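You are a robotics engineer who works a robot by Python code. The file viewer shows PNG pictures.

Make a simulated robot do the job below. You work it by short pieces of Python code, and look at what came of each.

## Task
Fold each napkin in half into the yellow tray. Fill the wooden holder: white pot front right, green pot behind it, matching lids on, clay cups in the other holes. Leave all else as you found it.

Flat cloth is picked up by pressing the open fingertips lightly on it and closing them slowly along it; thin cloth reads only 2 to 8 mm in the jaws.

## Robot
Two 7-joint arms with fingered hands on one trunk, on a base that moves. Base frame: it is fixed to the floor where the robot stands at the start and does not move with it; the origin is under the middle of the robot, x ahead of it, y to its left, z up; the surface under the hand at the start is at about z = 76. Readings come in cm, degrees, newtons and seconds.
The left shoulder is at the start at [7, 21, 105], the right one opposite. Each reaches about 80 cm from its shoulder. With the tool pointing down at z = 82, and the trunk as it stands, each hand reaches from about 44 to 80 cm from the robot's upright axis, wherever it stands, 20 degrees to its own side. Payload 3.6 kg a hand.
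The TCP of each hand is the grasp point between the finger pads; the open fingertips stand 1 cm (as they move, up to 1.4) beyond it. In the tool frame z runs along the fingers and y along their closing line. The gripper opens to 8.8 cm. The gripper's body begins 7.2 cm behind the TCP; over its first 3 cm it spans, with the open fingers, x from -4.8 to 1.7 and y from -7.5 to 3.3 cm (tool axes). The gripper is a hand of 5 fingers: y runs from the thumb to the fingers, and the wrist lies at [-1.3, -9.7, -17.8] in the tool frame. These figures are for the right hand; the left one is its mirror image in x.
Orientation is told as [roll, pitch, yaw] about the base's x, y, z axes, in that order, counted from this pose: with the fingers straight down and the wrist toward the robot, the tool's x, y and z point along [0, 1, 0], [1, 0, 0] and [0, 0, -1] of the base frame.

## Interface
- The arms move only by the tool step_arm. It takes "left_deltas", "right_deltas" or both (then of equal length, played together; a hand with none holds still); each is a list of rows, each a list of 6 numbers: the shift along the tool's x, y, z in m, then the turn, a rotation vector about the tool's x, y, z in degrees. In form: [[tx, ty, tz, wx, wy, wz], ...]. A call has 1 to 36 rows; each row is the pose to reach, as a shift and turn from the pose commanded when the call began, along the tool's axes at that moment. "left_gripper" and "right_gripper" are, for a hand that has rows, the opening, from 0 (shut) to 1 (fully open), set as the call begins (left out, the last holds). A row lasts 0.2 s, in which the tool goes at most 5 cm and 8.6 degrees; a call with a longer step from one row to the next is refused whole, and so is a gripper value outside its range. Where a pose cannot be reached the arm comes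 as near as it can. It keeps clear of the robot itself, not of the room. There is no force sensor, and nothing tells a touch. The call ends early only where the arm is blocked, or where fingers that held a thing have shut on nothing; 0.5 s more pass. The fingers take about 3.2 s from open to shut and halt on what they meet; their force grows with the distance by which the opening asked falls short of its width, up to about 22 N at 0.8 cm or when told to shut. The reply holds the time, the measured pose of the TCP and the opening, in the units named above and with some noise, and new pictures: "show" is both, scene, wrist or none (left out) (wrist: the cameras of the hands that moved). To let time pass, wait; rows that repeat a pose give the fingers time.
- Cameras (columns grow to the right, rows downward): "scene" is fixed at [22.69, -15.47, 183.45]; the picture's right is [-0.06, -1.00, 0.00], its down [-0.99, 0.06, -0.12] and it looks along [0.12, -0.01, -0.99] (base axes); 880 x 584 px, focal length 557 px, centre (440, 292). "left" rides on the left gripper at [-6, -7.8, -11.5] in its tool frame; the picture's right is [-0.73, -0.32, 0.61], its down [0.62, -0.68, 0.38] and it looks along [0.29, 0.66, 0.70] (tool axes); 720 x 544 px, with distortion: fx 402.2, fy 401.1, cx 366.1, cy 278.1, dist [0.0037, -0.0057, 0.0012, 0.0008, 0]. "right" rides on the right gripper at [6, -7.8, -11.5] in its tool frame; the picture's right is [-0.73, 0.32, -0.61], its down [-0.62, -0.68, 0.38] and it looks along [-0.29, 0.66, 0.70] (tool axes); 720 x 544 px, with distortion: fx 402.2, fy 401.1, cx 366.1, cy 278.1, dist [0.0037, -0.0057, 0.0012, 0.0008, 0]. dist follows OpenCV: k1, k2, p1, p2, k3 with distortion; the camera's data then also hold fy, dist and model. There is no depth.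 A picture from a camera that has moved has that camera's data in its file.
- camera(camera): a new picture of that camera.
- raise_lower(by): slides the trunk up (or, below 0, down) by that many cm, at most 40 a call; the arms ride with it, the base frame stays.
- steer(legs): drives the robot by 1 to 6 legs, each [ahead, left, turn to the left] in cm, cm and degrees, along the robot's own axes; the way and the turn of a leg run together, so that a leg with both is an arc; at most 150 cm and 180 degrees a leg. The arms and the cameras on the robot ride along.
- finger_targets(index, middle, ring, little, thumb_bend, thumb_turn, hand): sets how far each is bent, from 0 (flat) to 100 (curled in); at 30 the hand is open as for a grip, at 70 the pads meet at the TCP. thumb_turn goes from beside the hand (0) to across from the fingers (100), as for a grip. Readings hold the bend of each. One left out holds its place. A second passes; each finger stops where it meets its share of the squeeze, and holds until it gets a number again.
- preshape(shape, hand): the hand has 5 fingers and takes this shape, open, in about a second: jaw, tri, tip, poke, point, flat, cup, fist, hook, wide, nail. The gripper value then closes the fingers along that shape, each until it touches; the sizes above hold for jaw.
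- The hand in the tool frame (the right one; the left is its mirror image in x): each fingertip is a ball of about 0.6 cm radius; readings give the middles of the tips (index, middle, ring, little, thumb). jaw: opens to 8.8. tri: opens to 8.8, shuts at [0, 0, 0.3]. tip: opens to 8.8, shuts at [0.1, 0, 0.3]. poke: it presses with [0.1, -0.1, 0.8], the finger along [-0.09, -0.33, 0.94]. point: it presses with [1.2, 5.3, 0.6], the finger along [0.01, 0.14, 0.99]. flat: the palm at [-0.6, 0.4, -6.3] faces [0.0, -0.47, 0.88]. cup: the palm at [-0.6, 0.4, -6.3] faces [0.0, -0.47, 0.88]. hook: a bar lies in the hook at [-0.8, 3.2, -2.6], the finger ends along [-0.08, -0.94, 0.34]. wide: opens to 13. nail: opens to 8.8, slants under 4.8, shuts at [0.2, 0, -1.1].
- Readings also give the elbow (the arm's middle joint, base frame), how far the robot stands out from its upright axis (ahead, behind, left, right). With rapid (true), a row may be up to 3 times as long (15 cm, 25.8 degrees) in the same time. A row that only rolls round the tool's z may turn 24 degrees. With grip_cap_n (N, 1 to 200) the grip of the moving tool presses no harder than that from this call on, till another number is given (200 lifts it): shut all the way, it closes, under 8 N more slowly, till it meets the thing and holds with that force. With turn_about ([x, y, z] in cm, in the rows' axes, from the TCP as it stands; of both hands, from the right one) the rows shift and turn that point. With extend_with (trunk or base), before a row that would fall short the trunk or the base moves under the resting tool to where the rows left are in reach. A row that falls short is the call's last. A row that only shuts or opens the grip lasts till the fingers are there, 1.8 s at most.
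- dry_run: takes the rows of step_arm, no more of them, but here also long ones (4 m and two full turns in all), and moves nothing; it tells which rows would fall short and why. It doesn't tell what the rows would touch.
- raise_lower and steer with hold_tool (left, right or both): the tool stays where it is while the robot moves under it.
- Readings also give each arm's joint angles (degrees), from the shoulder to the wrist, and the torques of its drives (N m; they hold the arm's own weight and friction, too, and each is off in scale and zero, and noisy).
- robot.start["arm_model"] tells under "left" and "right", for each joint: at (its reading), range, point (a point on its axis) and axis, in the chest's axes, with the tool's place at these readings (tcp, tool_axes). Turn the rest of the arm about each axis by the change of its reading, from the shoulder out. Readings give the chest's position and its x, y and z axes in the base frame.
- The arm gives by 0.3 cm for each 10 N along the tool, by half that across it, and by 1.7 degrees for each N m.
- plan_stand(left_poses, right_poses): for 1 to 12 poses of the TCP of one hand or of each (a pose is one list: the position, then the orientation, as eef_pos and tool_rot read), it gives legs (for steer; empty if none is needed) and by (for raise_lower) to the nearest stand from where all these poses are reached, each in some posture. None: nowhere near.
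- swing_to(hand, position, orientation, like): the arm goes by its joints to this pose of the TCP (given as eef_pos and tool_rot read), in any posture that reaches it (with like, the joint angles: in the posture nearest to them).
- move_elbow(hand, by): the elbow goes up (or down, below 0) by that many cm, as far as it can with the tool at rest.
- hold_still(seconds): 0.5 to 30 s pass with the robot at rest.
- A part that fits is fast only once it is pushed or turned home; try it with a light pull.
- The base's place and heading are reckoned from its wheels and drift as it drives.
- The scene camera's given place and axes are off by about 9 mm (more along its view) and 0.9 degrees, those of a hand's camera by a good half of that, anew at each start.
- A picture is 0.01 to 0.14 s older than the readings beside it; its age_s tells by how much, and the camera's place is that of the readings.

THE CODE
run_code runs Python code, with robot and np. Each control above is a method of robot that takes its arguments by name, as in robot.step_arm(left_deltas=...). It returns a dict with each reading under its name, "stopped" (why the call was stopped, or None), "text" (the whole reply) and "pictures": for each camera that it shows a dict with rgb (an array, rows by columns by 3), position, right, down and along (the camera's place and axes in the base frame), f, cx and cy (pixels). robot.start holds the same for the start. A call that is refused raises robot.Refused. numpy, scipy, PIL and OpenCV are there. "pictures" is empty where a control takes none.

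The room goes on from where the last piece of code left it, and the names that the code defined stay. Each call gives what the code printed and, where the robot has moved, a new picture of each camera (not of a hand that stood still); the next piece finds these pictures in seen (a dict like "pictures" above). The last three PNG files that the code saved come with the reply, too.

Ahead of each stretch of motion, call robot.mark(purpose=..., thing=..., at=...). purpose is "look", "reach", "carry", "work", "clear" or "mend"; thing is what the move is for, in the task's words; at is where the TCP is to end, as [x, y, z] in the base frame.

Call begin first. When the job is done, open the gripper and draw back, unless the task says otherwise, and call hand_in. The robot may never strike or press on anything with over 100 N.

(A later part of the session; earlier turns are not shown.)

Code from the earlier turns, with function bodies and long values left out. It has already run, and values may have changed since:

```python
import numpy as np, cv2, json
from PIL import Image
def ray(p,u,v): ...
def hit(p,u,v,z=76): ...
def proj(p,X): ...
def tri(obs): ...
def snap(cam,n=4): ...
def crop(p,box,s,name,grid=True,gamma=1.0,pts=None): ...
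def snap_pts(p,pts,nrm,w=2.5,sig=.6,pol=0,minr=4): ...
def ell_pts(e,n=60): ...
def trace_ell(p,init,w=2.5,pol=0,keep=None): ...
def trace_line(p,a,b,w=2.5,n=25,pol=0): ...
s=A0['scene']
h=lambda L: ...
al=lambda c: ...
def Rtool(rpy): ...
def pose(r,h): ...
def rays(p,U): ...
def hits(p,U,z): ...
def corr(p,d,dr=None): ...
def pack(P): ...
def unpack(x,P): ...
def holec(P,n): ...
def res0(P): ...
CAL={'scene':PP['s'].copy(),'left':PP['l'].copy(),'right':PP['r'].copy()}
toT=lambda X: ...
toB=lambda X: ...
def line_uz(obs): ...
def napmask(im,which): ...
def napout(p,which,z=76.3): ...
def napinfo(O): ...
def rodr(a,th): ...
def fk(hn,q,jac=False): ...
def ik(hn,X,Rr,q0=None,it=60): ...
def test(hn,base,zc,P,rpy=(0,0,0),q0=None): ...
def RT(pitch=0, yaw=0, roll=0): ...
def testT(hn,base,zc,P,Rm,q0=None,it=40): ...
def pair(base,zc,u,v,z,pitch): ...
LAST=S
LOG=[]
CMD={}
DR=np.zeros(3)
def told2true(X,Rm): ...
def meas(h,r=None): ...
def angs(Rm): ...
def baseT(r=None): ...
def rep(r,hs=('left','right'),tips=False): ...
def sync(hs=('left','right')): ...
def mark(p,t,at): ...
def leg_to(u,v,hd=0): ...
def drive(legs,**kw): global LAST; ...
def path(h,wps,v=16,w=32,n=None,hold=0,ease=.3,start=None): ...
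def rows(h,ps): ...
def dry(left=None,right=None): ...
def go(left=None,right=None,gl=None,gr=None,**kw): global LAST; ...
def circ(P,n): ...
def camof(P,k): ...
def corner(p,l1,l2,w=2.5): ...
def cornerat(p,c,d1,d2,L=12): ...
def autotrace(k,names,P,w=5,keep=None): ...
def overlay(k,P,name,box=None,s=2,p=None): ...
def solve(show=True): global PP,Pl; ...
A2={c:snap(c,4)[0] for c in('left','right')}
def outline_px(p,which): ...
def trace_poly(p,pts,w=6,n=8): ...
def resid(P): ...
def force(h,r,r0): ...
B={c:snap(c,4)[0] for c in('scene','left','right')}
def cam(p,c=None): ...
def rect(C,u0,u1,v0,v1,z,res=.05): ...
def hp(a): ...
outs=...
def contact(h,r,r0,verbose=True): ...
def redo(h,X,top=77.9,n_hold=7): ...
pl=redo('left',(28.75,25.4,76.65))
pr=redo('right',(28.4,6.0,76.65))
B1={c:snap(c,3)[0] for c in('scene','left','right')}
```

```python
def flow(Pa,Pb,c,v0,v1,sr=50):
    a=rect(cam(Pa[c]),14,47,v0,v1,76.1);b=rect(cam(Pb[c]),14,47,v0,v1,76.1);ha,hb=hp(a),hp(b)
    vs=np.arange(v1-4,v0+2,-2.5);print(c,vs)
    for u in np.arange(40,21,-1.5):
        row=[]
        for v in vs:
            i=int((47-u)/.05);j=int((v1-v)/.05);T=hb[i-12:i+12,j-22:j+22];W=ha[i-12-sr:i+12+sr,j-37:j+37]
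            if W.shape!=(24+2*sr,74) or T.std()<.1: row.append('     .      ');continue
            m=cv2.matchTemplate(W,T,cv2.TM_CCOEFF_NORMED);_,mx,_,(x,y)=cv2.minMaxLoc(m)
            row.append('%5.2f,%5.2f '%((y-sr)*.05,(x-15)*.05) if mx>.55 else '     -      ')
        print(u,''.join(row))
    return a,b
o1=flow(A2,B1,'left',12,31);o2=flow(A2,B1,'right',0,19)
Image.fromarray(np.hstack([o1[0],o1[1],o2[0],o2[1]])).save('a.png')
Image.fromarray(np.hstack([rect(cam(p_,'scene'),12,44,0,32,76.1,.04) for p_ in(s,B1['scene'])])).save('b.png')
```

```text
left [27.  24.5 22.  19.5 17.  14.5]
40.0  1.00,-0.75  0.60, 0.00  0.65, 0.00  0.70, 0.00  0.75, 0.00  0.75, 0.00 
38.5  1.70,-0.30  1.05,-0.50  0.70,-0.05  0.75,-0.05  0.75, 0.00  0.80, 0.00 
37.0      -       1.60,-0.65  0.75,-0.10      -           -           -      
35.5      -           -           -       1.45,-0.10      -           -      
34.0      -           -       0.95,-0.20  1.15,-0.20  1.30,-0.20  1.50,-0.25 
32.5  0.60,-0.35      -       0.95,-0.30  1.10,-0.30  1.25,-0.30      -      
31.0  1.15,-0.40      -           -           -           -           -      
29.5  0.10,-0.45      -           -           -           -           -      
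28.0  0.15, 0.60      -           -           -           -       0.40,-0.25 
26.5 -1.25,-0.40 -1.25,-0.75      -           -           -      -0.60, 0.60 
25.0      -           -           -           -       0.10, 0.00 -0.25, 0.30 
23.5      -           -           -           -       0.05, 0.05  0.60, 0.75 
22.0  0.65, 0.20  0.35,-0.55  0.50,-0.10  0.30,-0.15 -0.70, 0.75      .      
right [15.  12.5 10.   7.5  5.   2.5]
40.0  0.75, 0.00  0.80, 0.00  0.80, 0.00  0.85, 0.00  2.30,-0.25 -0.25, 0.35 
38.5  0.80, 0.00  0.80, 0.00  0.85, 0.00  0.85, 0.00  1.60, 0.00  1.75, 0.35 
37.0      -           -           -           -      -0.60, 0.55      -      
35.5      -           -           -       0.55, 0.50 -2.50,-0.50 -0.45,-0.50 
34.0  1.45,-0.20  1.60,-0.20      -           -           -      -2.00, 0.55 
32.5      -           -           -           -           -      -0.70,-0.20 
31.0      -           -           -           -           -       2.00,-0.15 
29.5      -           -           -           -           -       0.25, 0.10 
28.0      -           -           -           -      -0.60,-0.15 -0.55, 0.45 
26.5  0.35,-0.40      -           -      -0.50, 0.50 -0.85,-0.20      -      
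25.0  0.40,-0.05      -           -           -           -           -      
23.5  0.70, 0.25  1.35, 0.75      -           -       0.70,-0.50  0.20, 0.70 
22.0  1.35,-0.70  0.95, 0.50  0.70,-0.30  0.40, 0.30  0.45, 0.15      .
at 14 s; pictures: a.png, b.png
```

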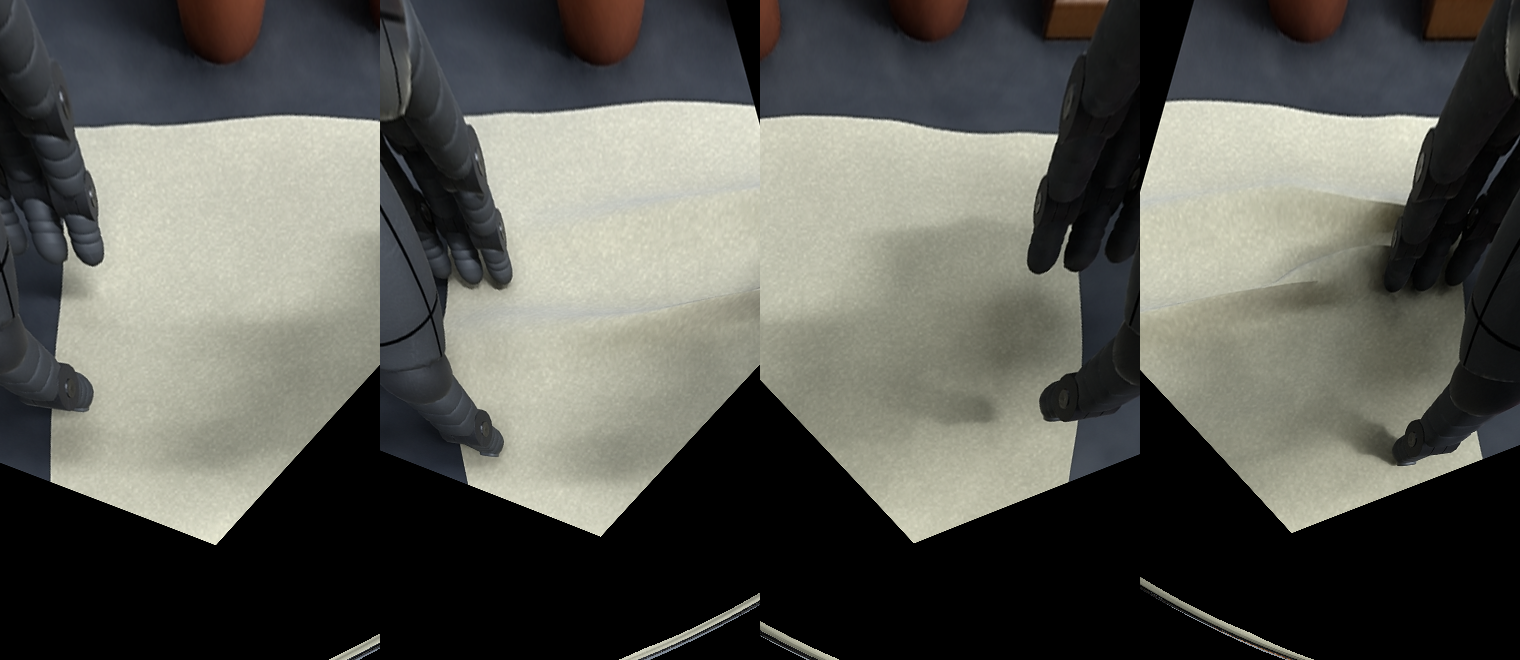

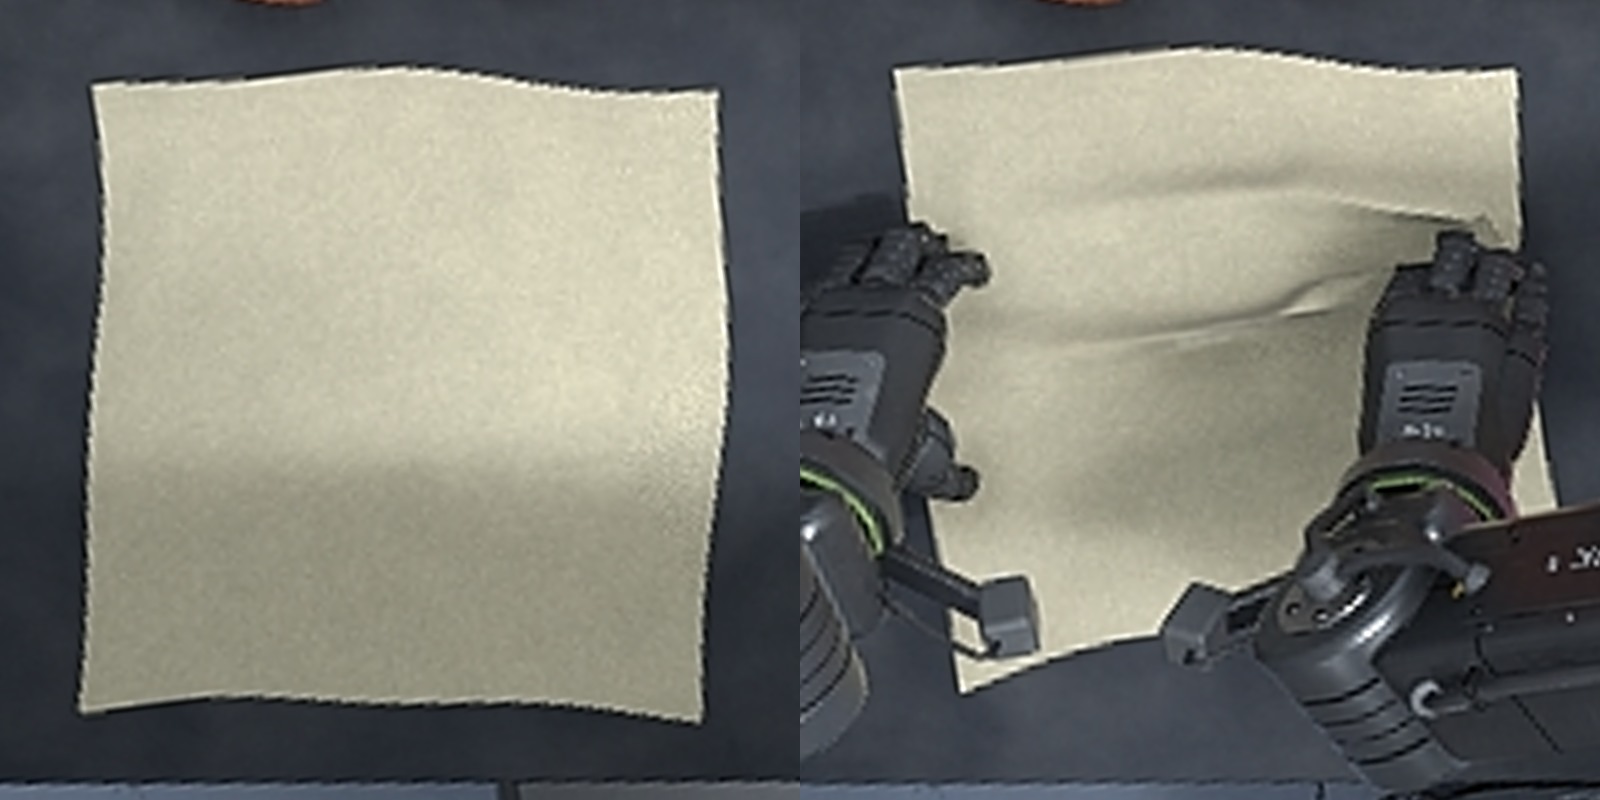

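```python
mark('mend','cream napkin',(28.75,25.4,76.65))
rep(go([CMD['left']]*8,None,.35,grip_cap_n=7),hs=['left'],tips=True)
B2={c:snap(c,3)[0] for c in('scene','left')}
crop(B2['left'],(280,220,500,500),5,'a.png',gamma=.9)
Image.fromarray(np.hstack([rect(cam(p_,'scene'),12,44,0,32,76.1,.04) for p_ in(B1['scene'],B2['scene'])])).save('b.png')
```

```text
SHORT left [ 0.24 -0.09  0.35] stopped in row 4 (left hand): the held thing left the tool; the commanded pose is now the measured one
t 16.6 stopped stopped in row 4 (left hand): the held thing left the tool; the commanded pose is now the measured one base [-17.07   2.02  -0.22] chest z 104.94
  left [28.99 25.31 77.  ] p/y/r [-0.   -0.32 -0.2 ] w 3.21 q [98.0, 66.0, -120.0, 129.0, 38.0, -58.0, 82.0] tq [8.84, -1.2, 4.91, 1.96, -0.07, 0.16, 0.08]
     off cmd [0. 0. 0.]
     tips [[-0.53, 1.54, 0.19], [0.9, 3.29, 0.3], [2.28, 2.32, 0.0], [3.57, 2.39, -0.96], [-0.17, -1.11, 0.13]] [62.0, 45.0, 55.0, 55.0, 62.0, 100.0]
  !! ["left joints allow a turn about the tool's z of: [40.0, -110.0]", 'stopped in row 4 (left hand): the held thing left the tool; the commanded pose is now the measured one']
at 17 s; pictures: scene, left, a.png, b.png
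```

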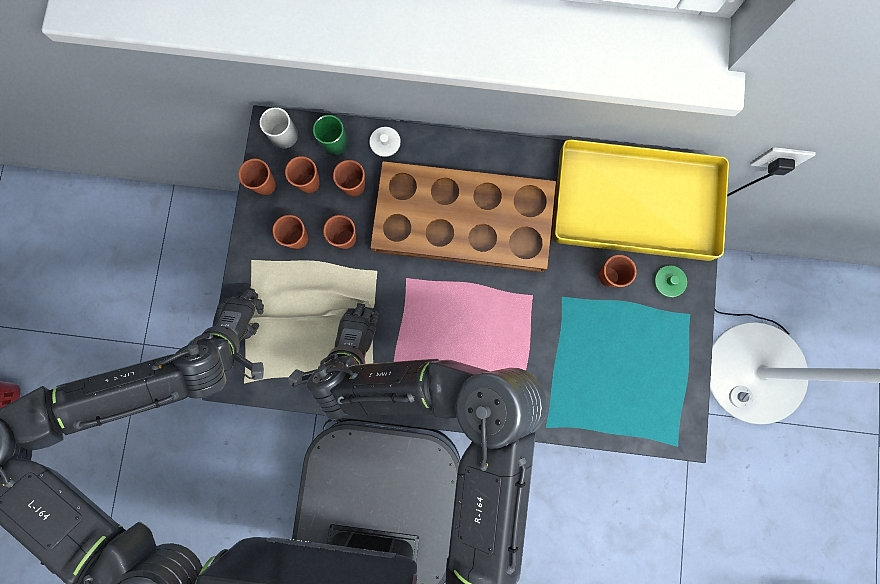

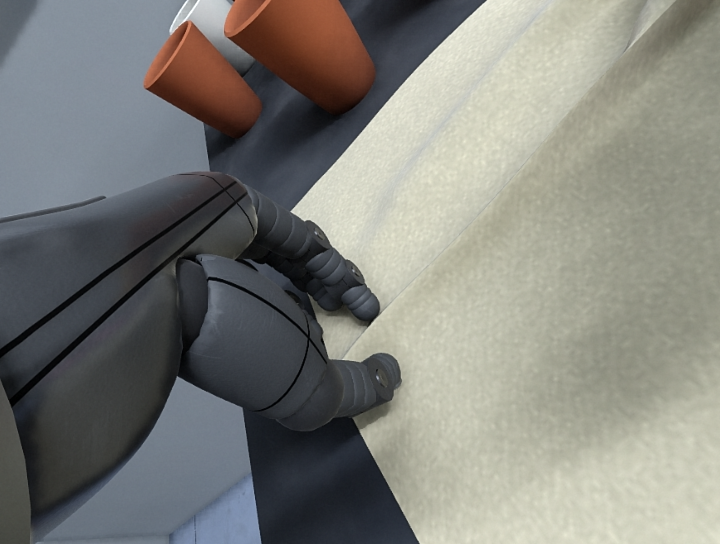

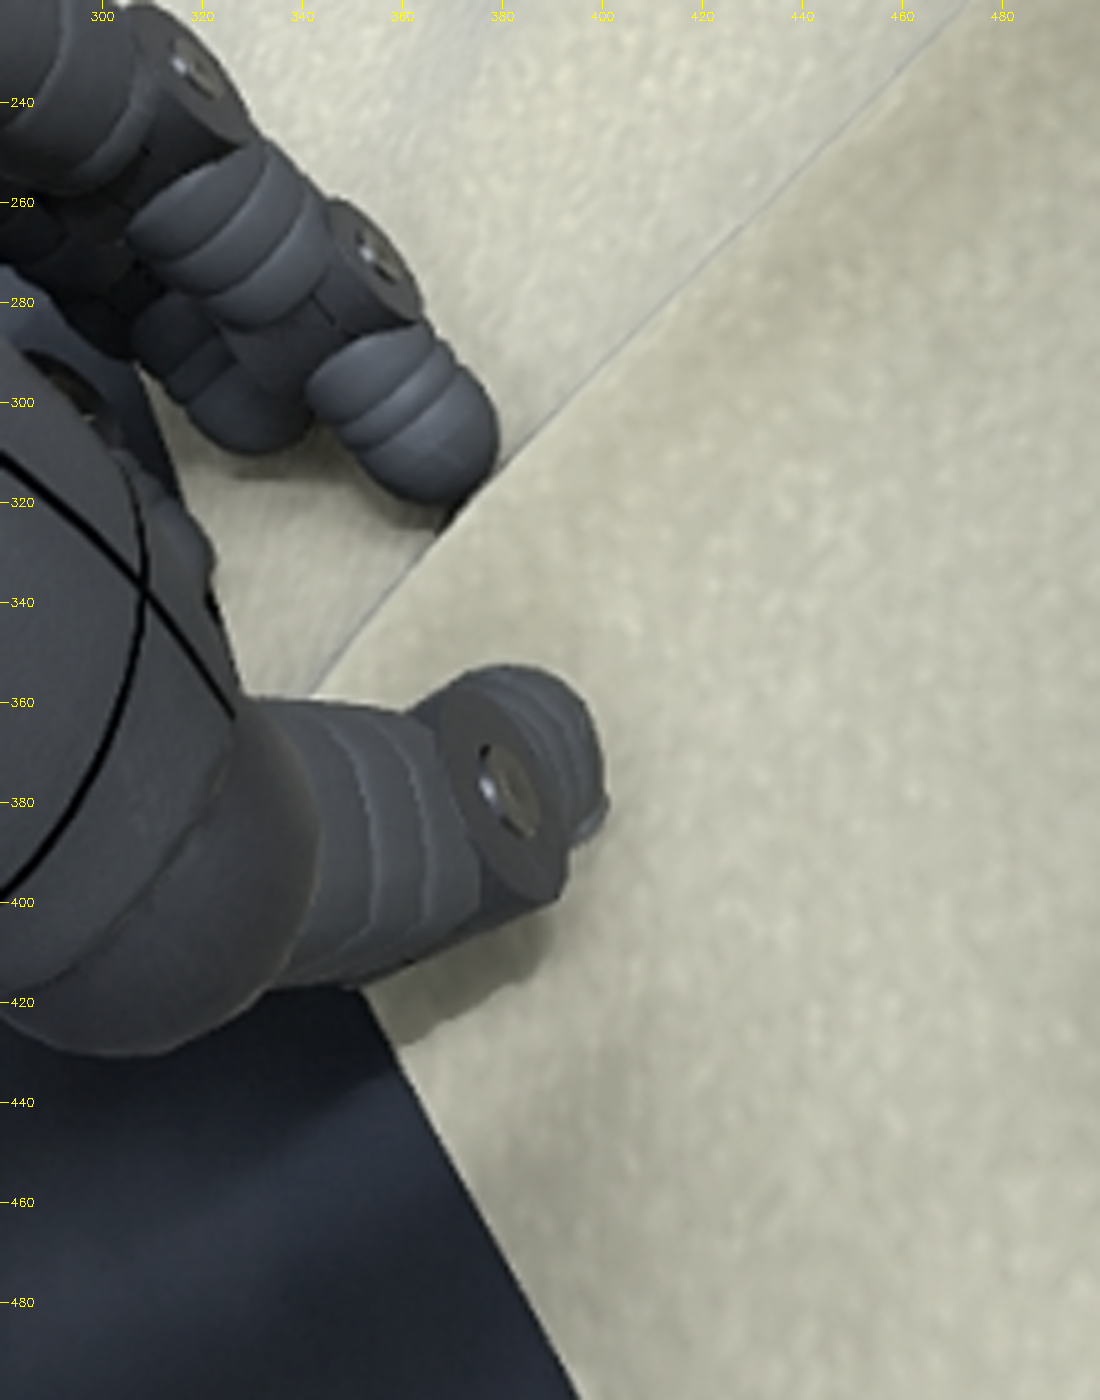

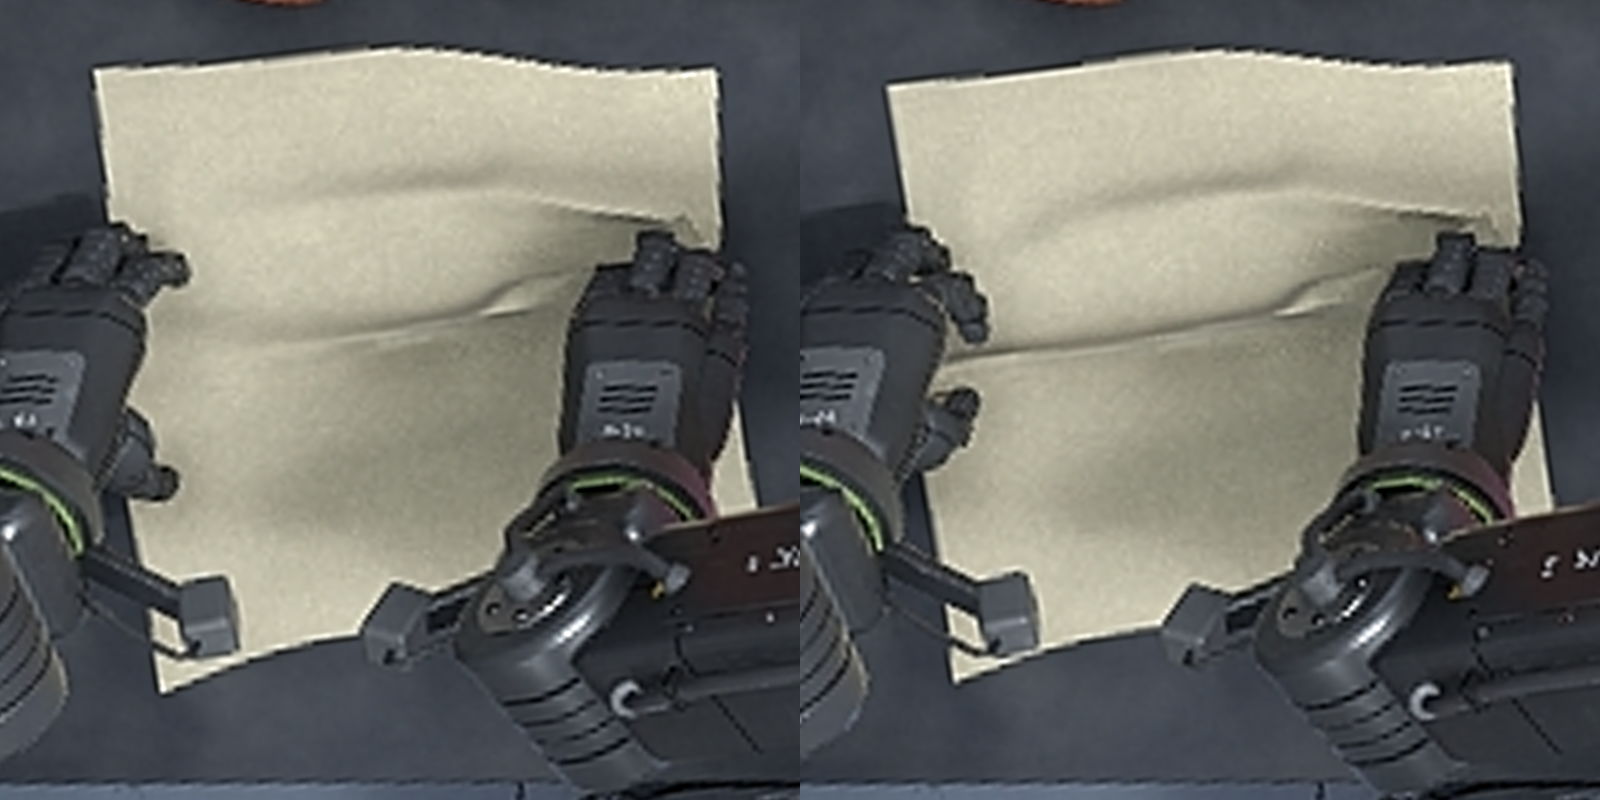

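```python
mark('mend','cream napkin',(29.2,25.3,76.8))
rep(go([(np.array([29.1,25.3,76.85]),RT(.3))]*2+[(np.array([29.1,25.3,76.75]),RT(.3))]*5,None,0,grip_cap_n=200),hs=['left'],tips=True)
B3={c:snap(c,3)[0] for c in('scene','left')}
crop(B3['left'],(280,220,500,500),5,'a.png',gamma=.9)
Image.fromarray(np.hstack([rect(cam(p_,'scene'),12,44,0,32,76.1,.04) for p_ in(B2['scene'],B3['scene'])])).save('b.png')
```

```text
t 18.7 stopped None base [-17.07   2.02  -0.22] chest z 104.96
  left [29.12 25.19 76.92] p/y/r [ 0.6   0.08 -0.3 ] w 0.74 q [97.0, 66.0, -120.0, 129.0, 37.0, -59.0, 83.0] tq [7.66, 0.16, 3.65, 0.36, -0.1, -0.45, -0.07]
     off cmd [ 0.02 -0.11  0.17]
     tips [[-0.86, 0.53, 0.3], [0.95, 1.76, 0.24], [2.28, 0.9, 0.0], [3.55, 1.02, -0.98], [0.12, 0.86, -0.4]] [70.0, 60.0, 68.0, 68.0, 79.0, 100.0]
  !! ["left joints allow a turn about the tool's z of: [40.0, -110.0]"]
at 19 s; pictures: scene, left, a.png, b.png
```

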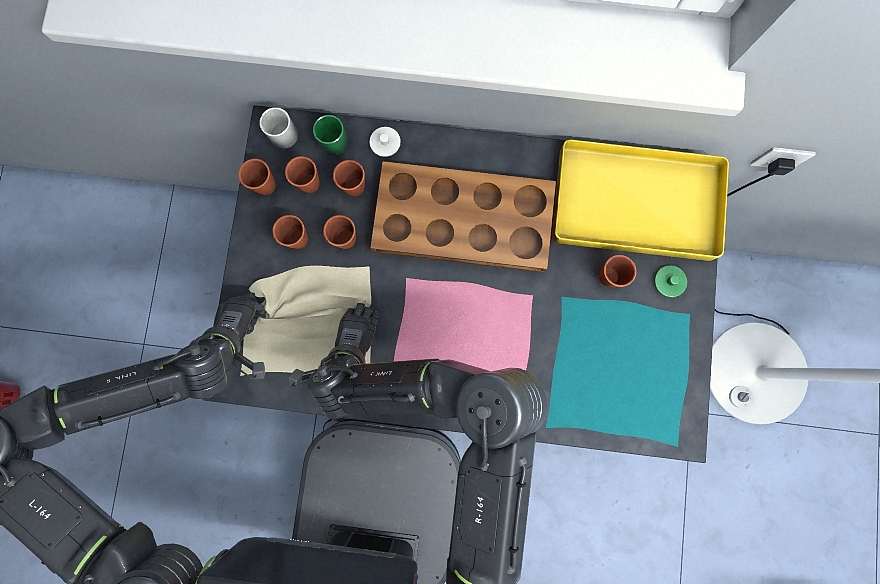

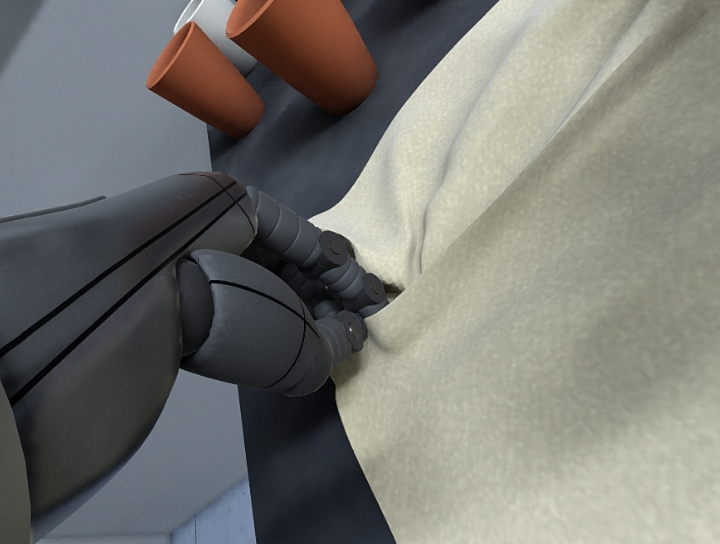

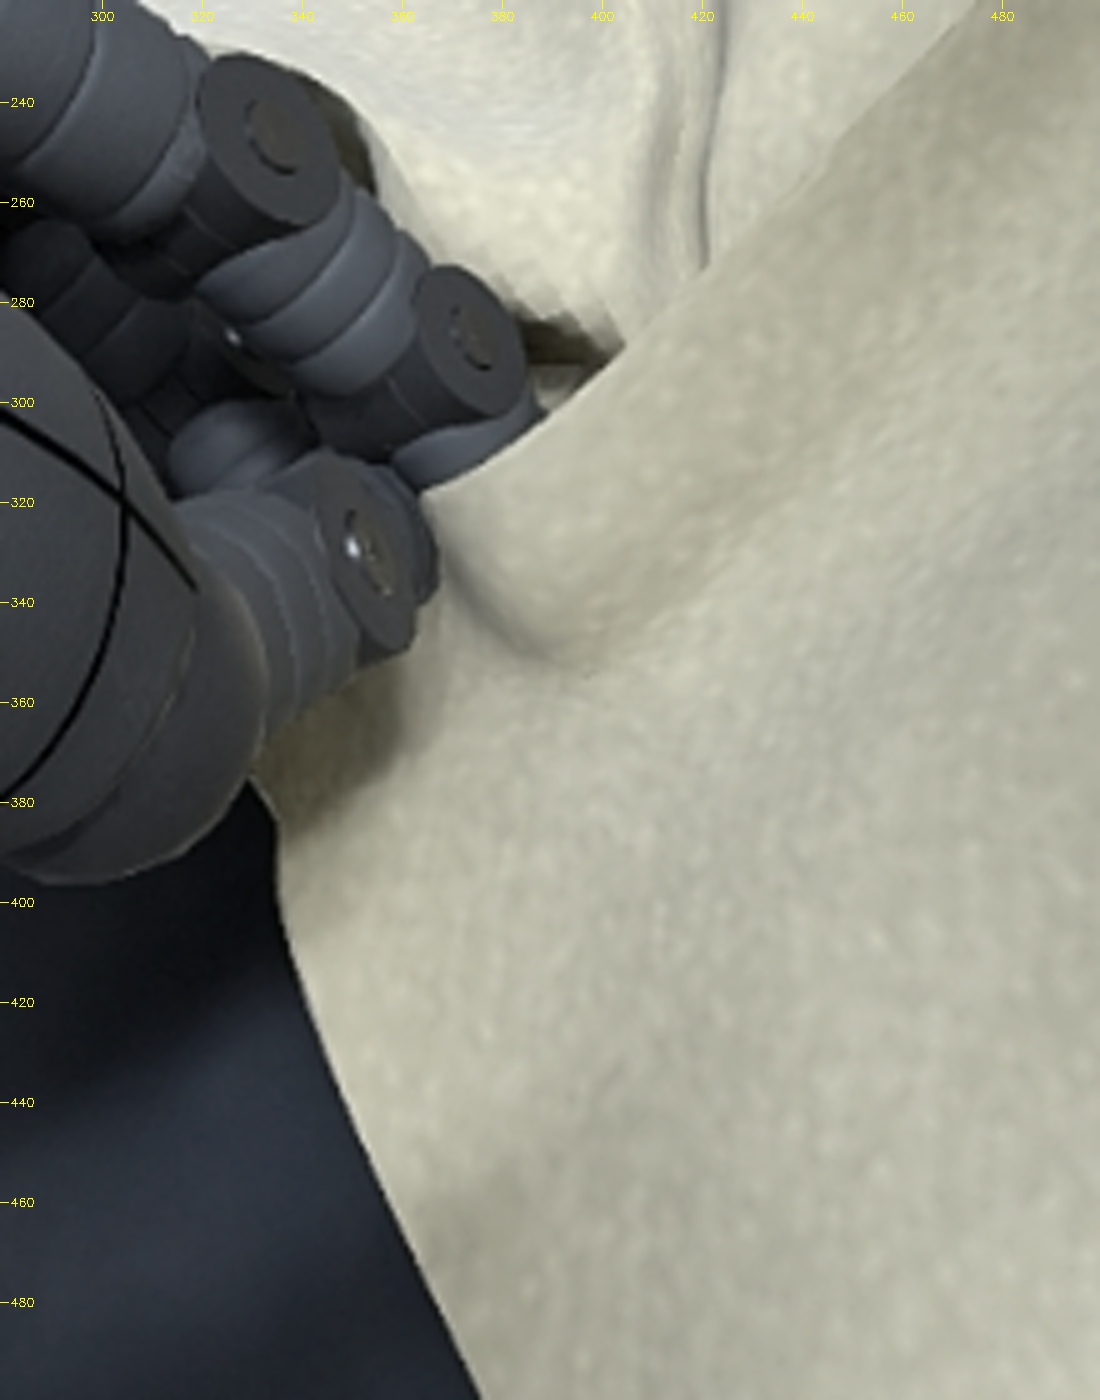

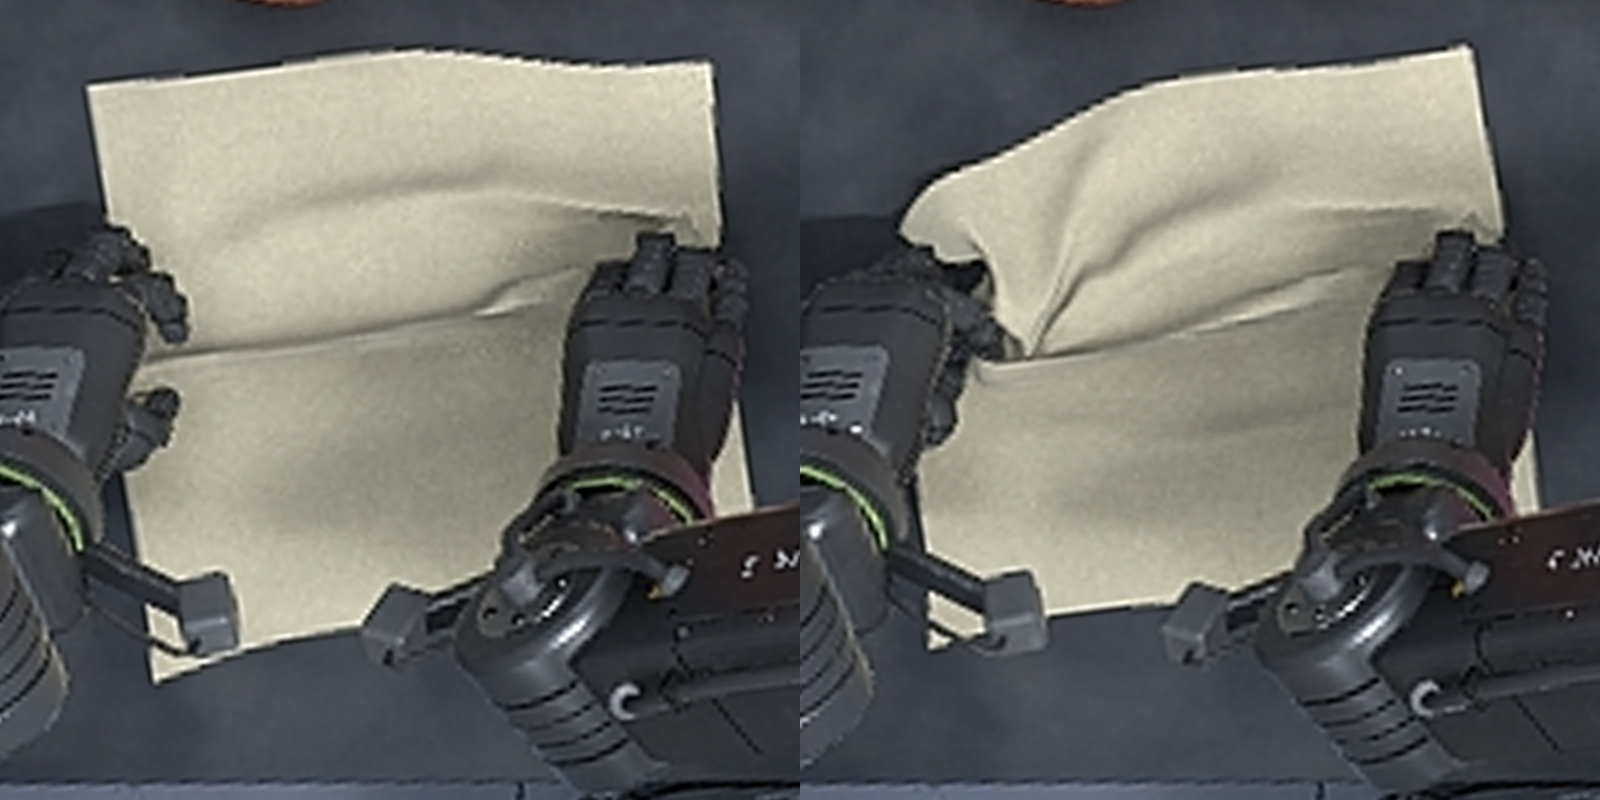

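```python
a=rect(cam(B3['scene'],'scene'),22,44,14,32,76.1,.03);b=rect(cam(B3['left']),22,44,14,32,76.1,.03)
Image.fromarray(np.hstack([a,b])).save('a.png')
crop(B3['left'],(200,0,720,400),3,'b.png',gamma=1.3)
crop(B3['scene'],(215,255,335,385),9,'c.png',gamma=1)
```

```text
at 19 s; pictures: a.png, b.png, c.png
```

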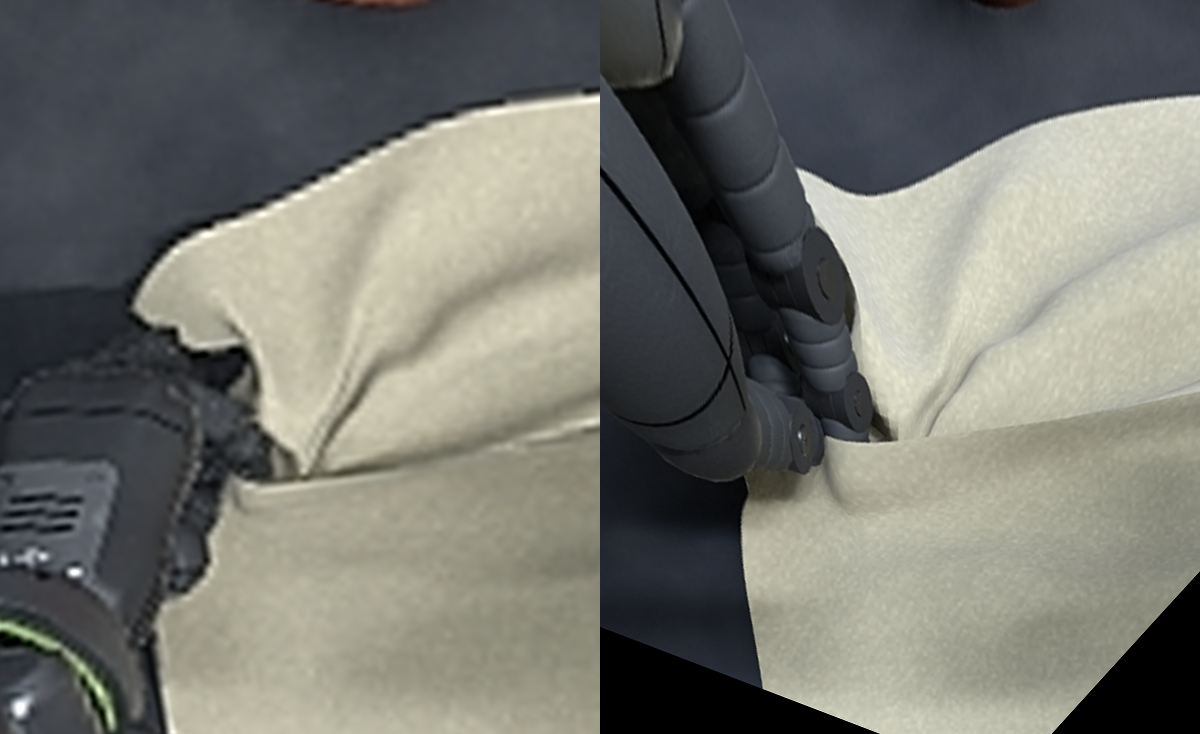

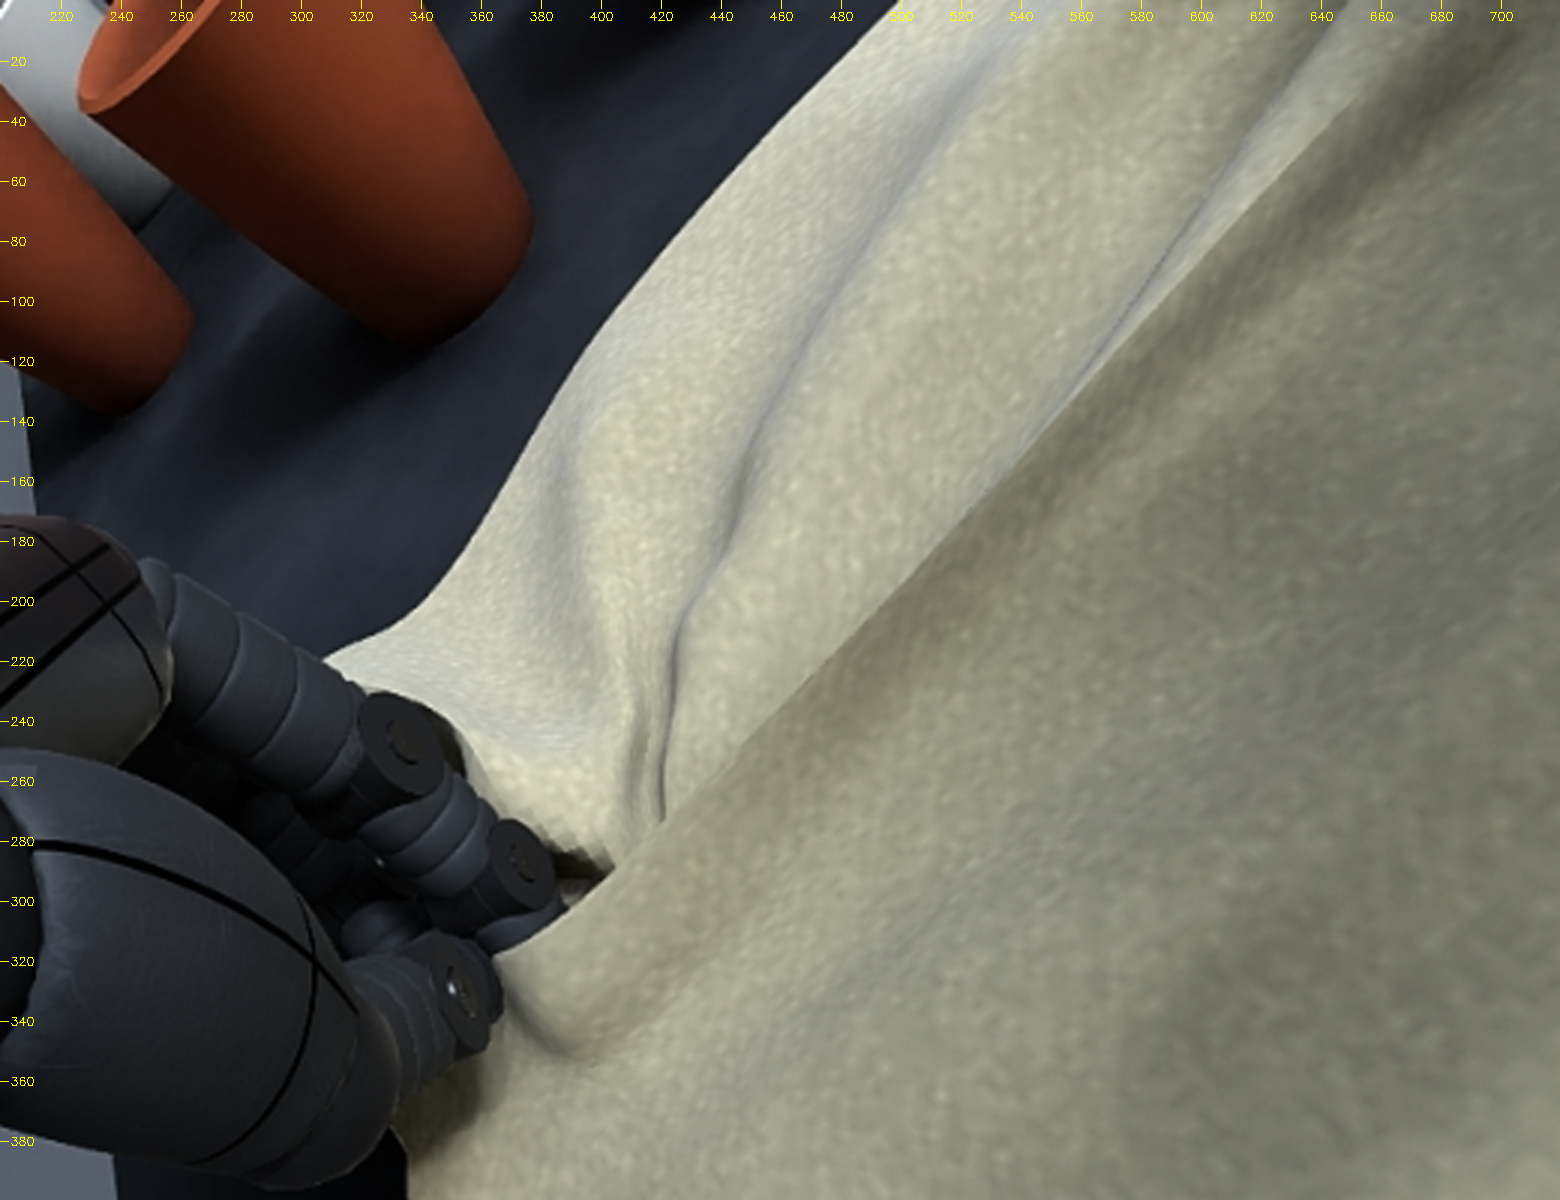

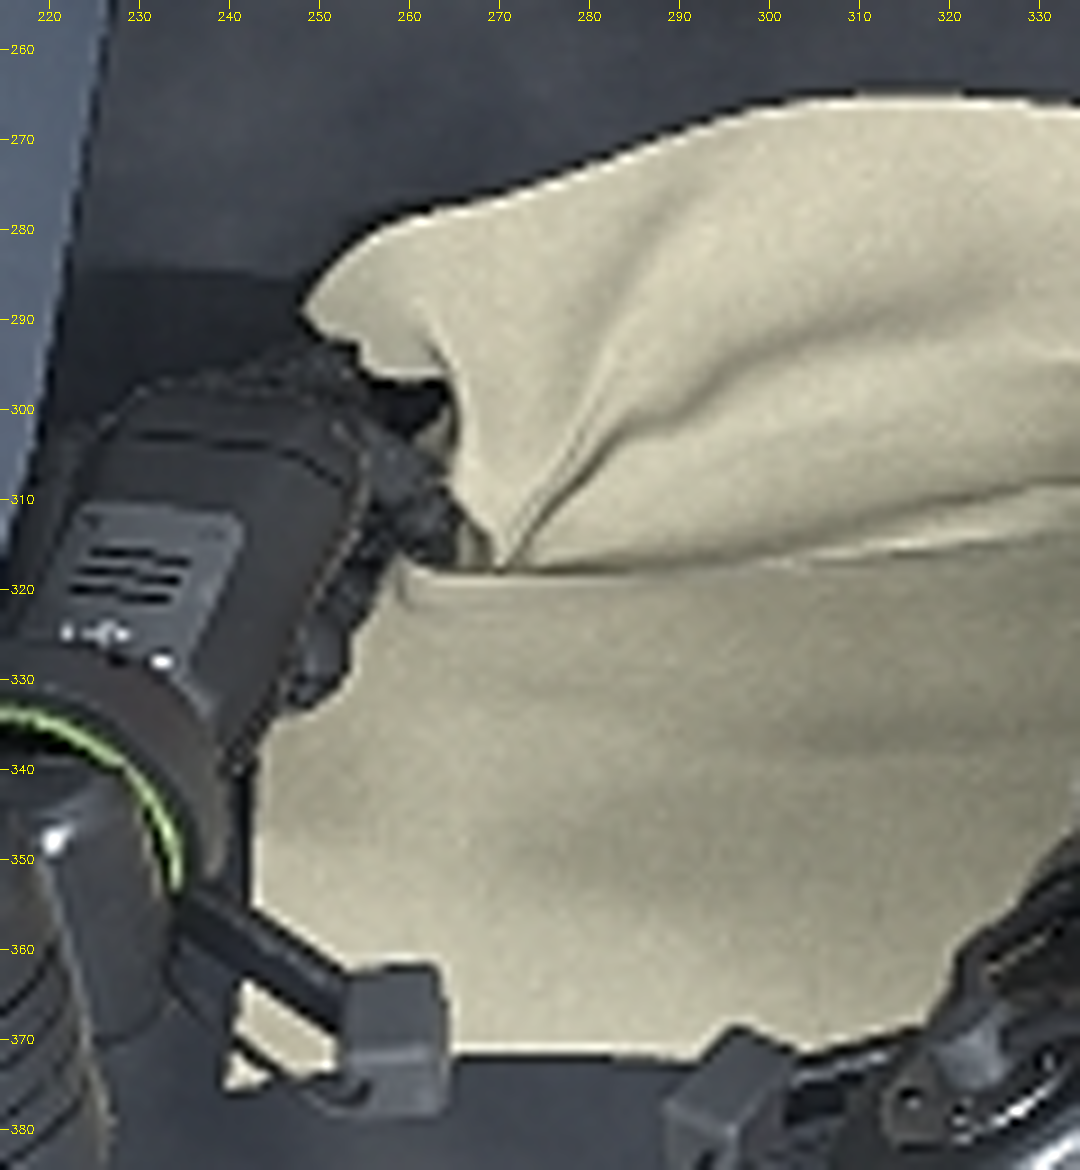

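```python
mark('mend','cream napkin',(24.8,6.5,76.8))
pr=path('right',[((28.2,6.0,76.8),RT(0)),((24.8,6.5,76.8),RT(0,-6))],v=3)
pl=path('left',[((29.0,25.4,81.5),RT(0))],n=len(pr))
rep(go(pl,pr),tips=True)
B4={c:snap(c,3)[0] for c in('scene','left','right')}
Image.fromarray(np.hstack([rect(cam(p_,'scene'),12,44,0,32,76.1,.04) for p_ in(B3['scene'],B4['scene'])])).save('b.png')
```

```text
t 21.0 stopped None base [-17.07   2.02  -0.22] chest z 105.0
  left [29.01 25.37 81.49] p/y/r [-0.1  -0.02  0.  ] w 0.44 q [103.0, 68.0, -117.0, 132.0, 46.0, -63.0, 77.0] tq [10.21, -1.65, 5.73, 0.8, -0.37, 0.08, 0.03]
     off cmd [ 0.01 -0.03 -0.01]
     tips [[-0.38, -0.6, -0.04], [0.87, 1.89, 0.33], [2.33, 0.76, 0.05], [3.45, 0.86, -0.98], [0.35, 1.3, -0.6]] [75.0, 59.0, 69.0, 70.0, 78.0, 100.0]
  right [24.93  6.52 77.11] p/y/r [ 0.7  -6.22 -0.3 ] w 6.99 q [107.0, -0.0, -123.0, 115.0, 58.0, -75.0, 132.0] tq [12.42, 0.93, 4.91, -0.99, -0.26, -0.48, 0.06]
     off cmd [0.13 0.02 0.31]
     tips [[0.46, 4.08, 0.32], [-0.97, 4.06, 0.41], [-2.25, 4.09, 0.03], [-3.54, 4.19, -1.28], [-0.04, -4.19, 0.2]] [38.0, 38.0, 38.0, 38.0, 39.0, 98.0]
  !! ["left joints allow a turn about the tool's z of: [150.0, -100.0]", "right joints allow a turn about the tool's z of: [50.0, -200.0]"]
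at 21 s; pictures: scene, right, left, b.png
```

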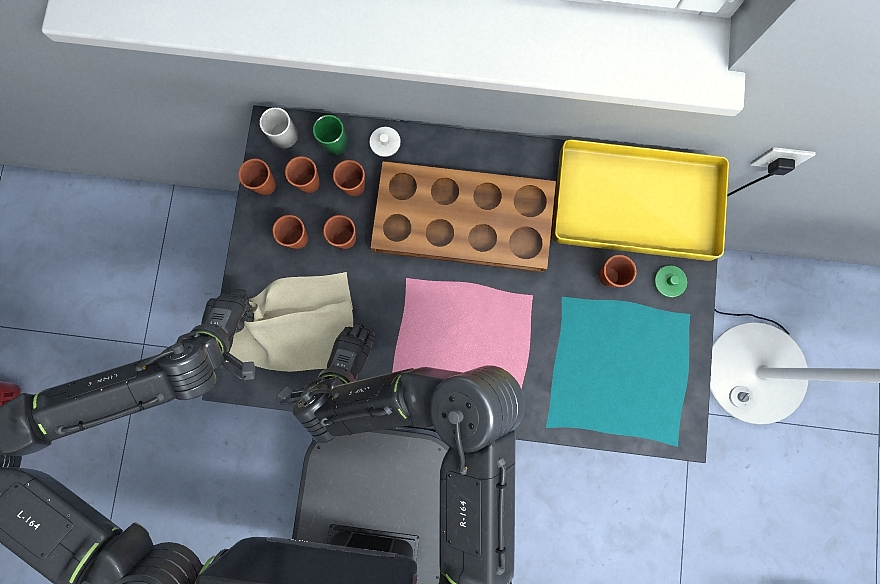

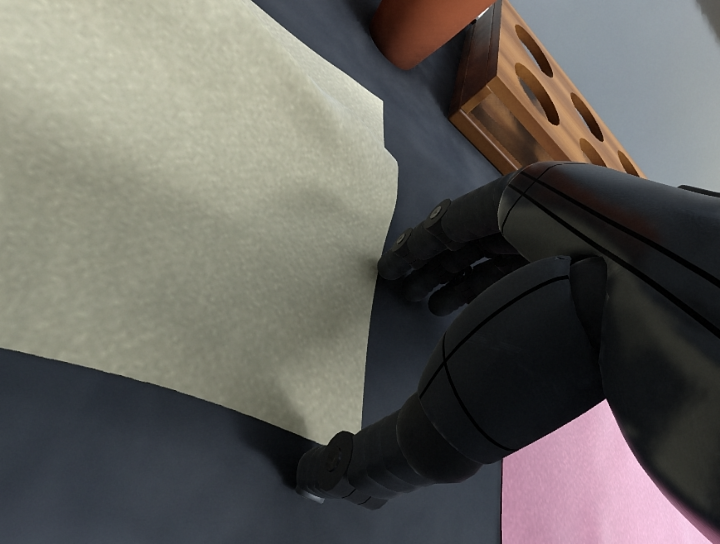

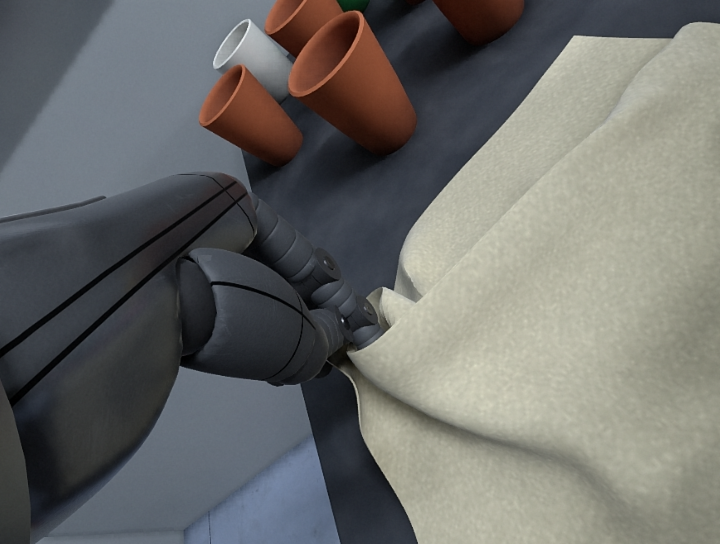

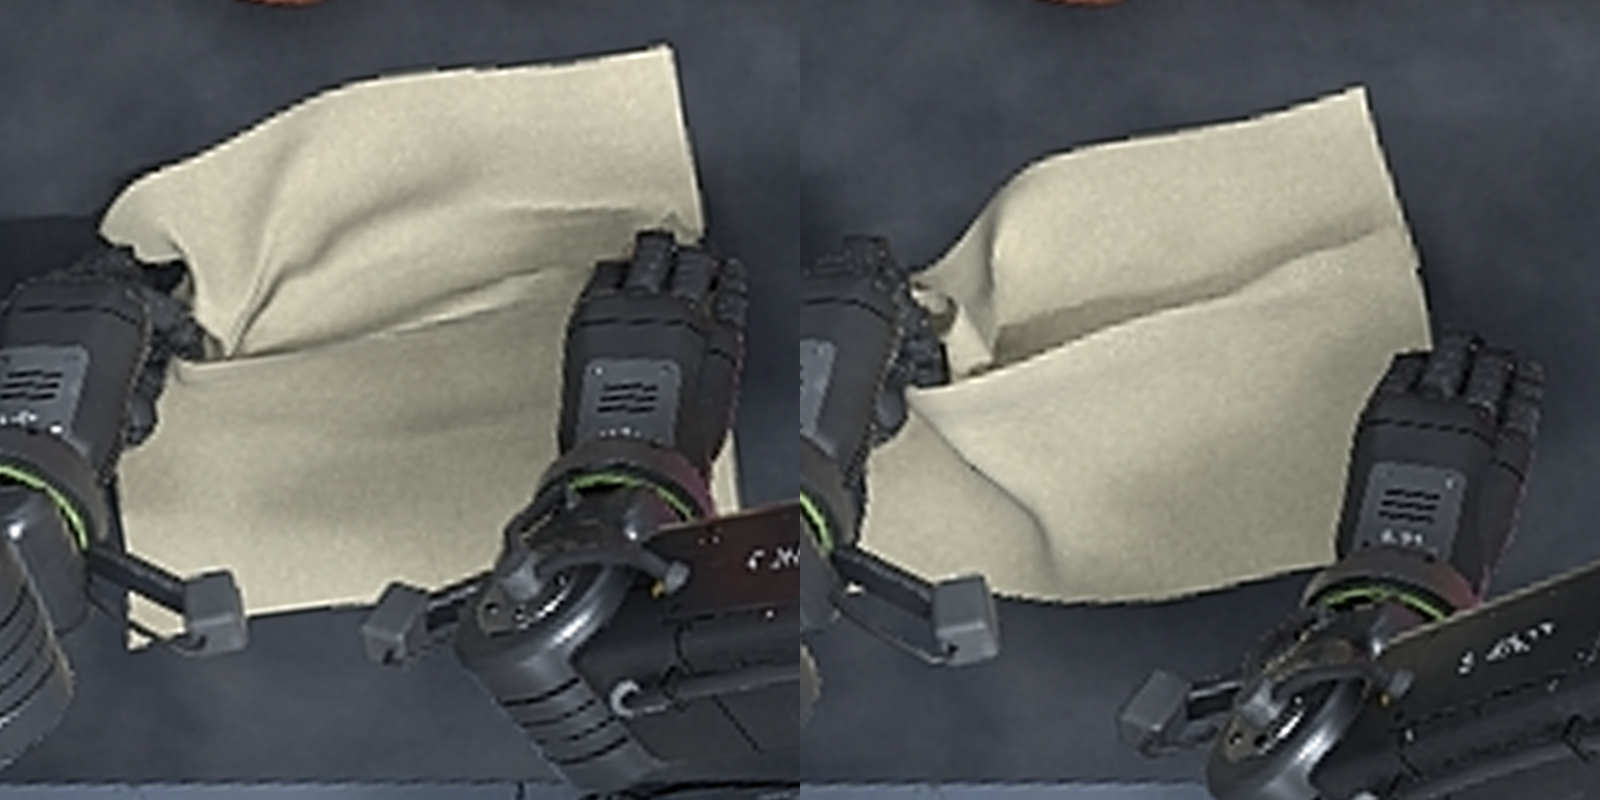

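```python
Cs,Cl,Cr=[cam(B4[c],c) for c in('scene','left','right')]
def T3(*o):
    X,e=tri(o);return toT(X),np.round(e,2)
print('far right',T3((Cl,573,36),(Cr,383,101),(Cs,346,272)))
print('ridge end',T3((Cl,700,23),(Cr,398,168)))
print('valley',T3((Cl,673,38),(Cr,384,147)))
print('right edge on table',toT(hits(Cr,[(383,101),(384,147),(398,168),(392,220),(378,270),(367,350),(361,430),(320,443),(160,388),(0,349)],76.1)[0]))
crop(B4['right'],(150,0,480,330),4,'a.png',gamma=1.3)
crop(B4['left'],(280,0,720,544),2.5,'b.png',gamma=1.4)
crop(B4['scene'],(215,255,385,395),8,'c.png',gamma=1.2)
```

```text
far right (array([40.47,  9.57, 76.05]), array([0.04, 0.01, 0.04]))
ridge end (array([34.54,  7.84, 77.12]), array([0.01, 0.01]))
valley (array([34.48,  9.04, 77.51]), array([0.02, 0.02]))
right edge on table [[40.38  9.58 76.1 ]
 [36.8   8.48 76.1 ]
 [36.19  7.3  76.1 ]
 [32.47  6.73 76.1 ]
 [29.24  6.68 76.1 ]
 [25.54  6.14 76.1 ]
 [22.75  5.53 76.1 ]
 [21.78  6.88 76.1 ]
 [21.21 11.78 76.1 ]
 [20.52 15.03 76.1 ]]
at 21 s; pictures: a.png, b.png, c.png
```

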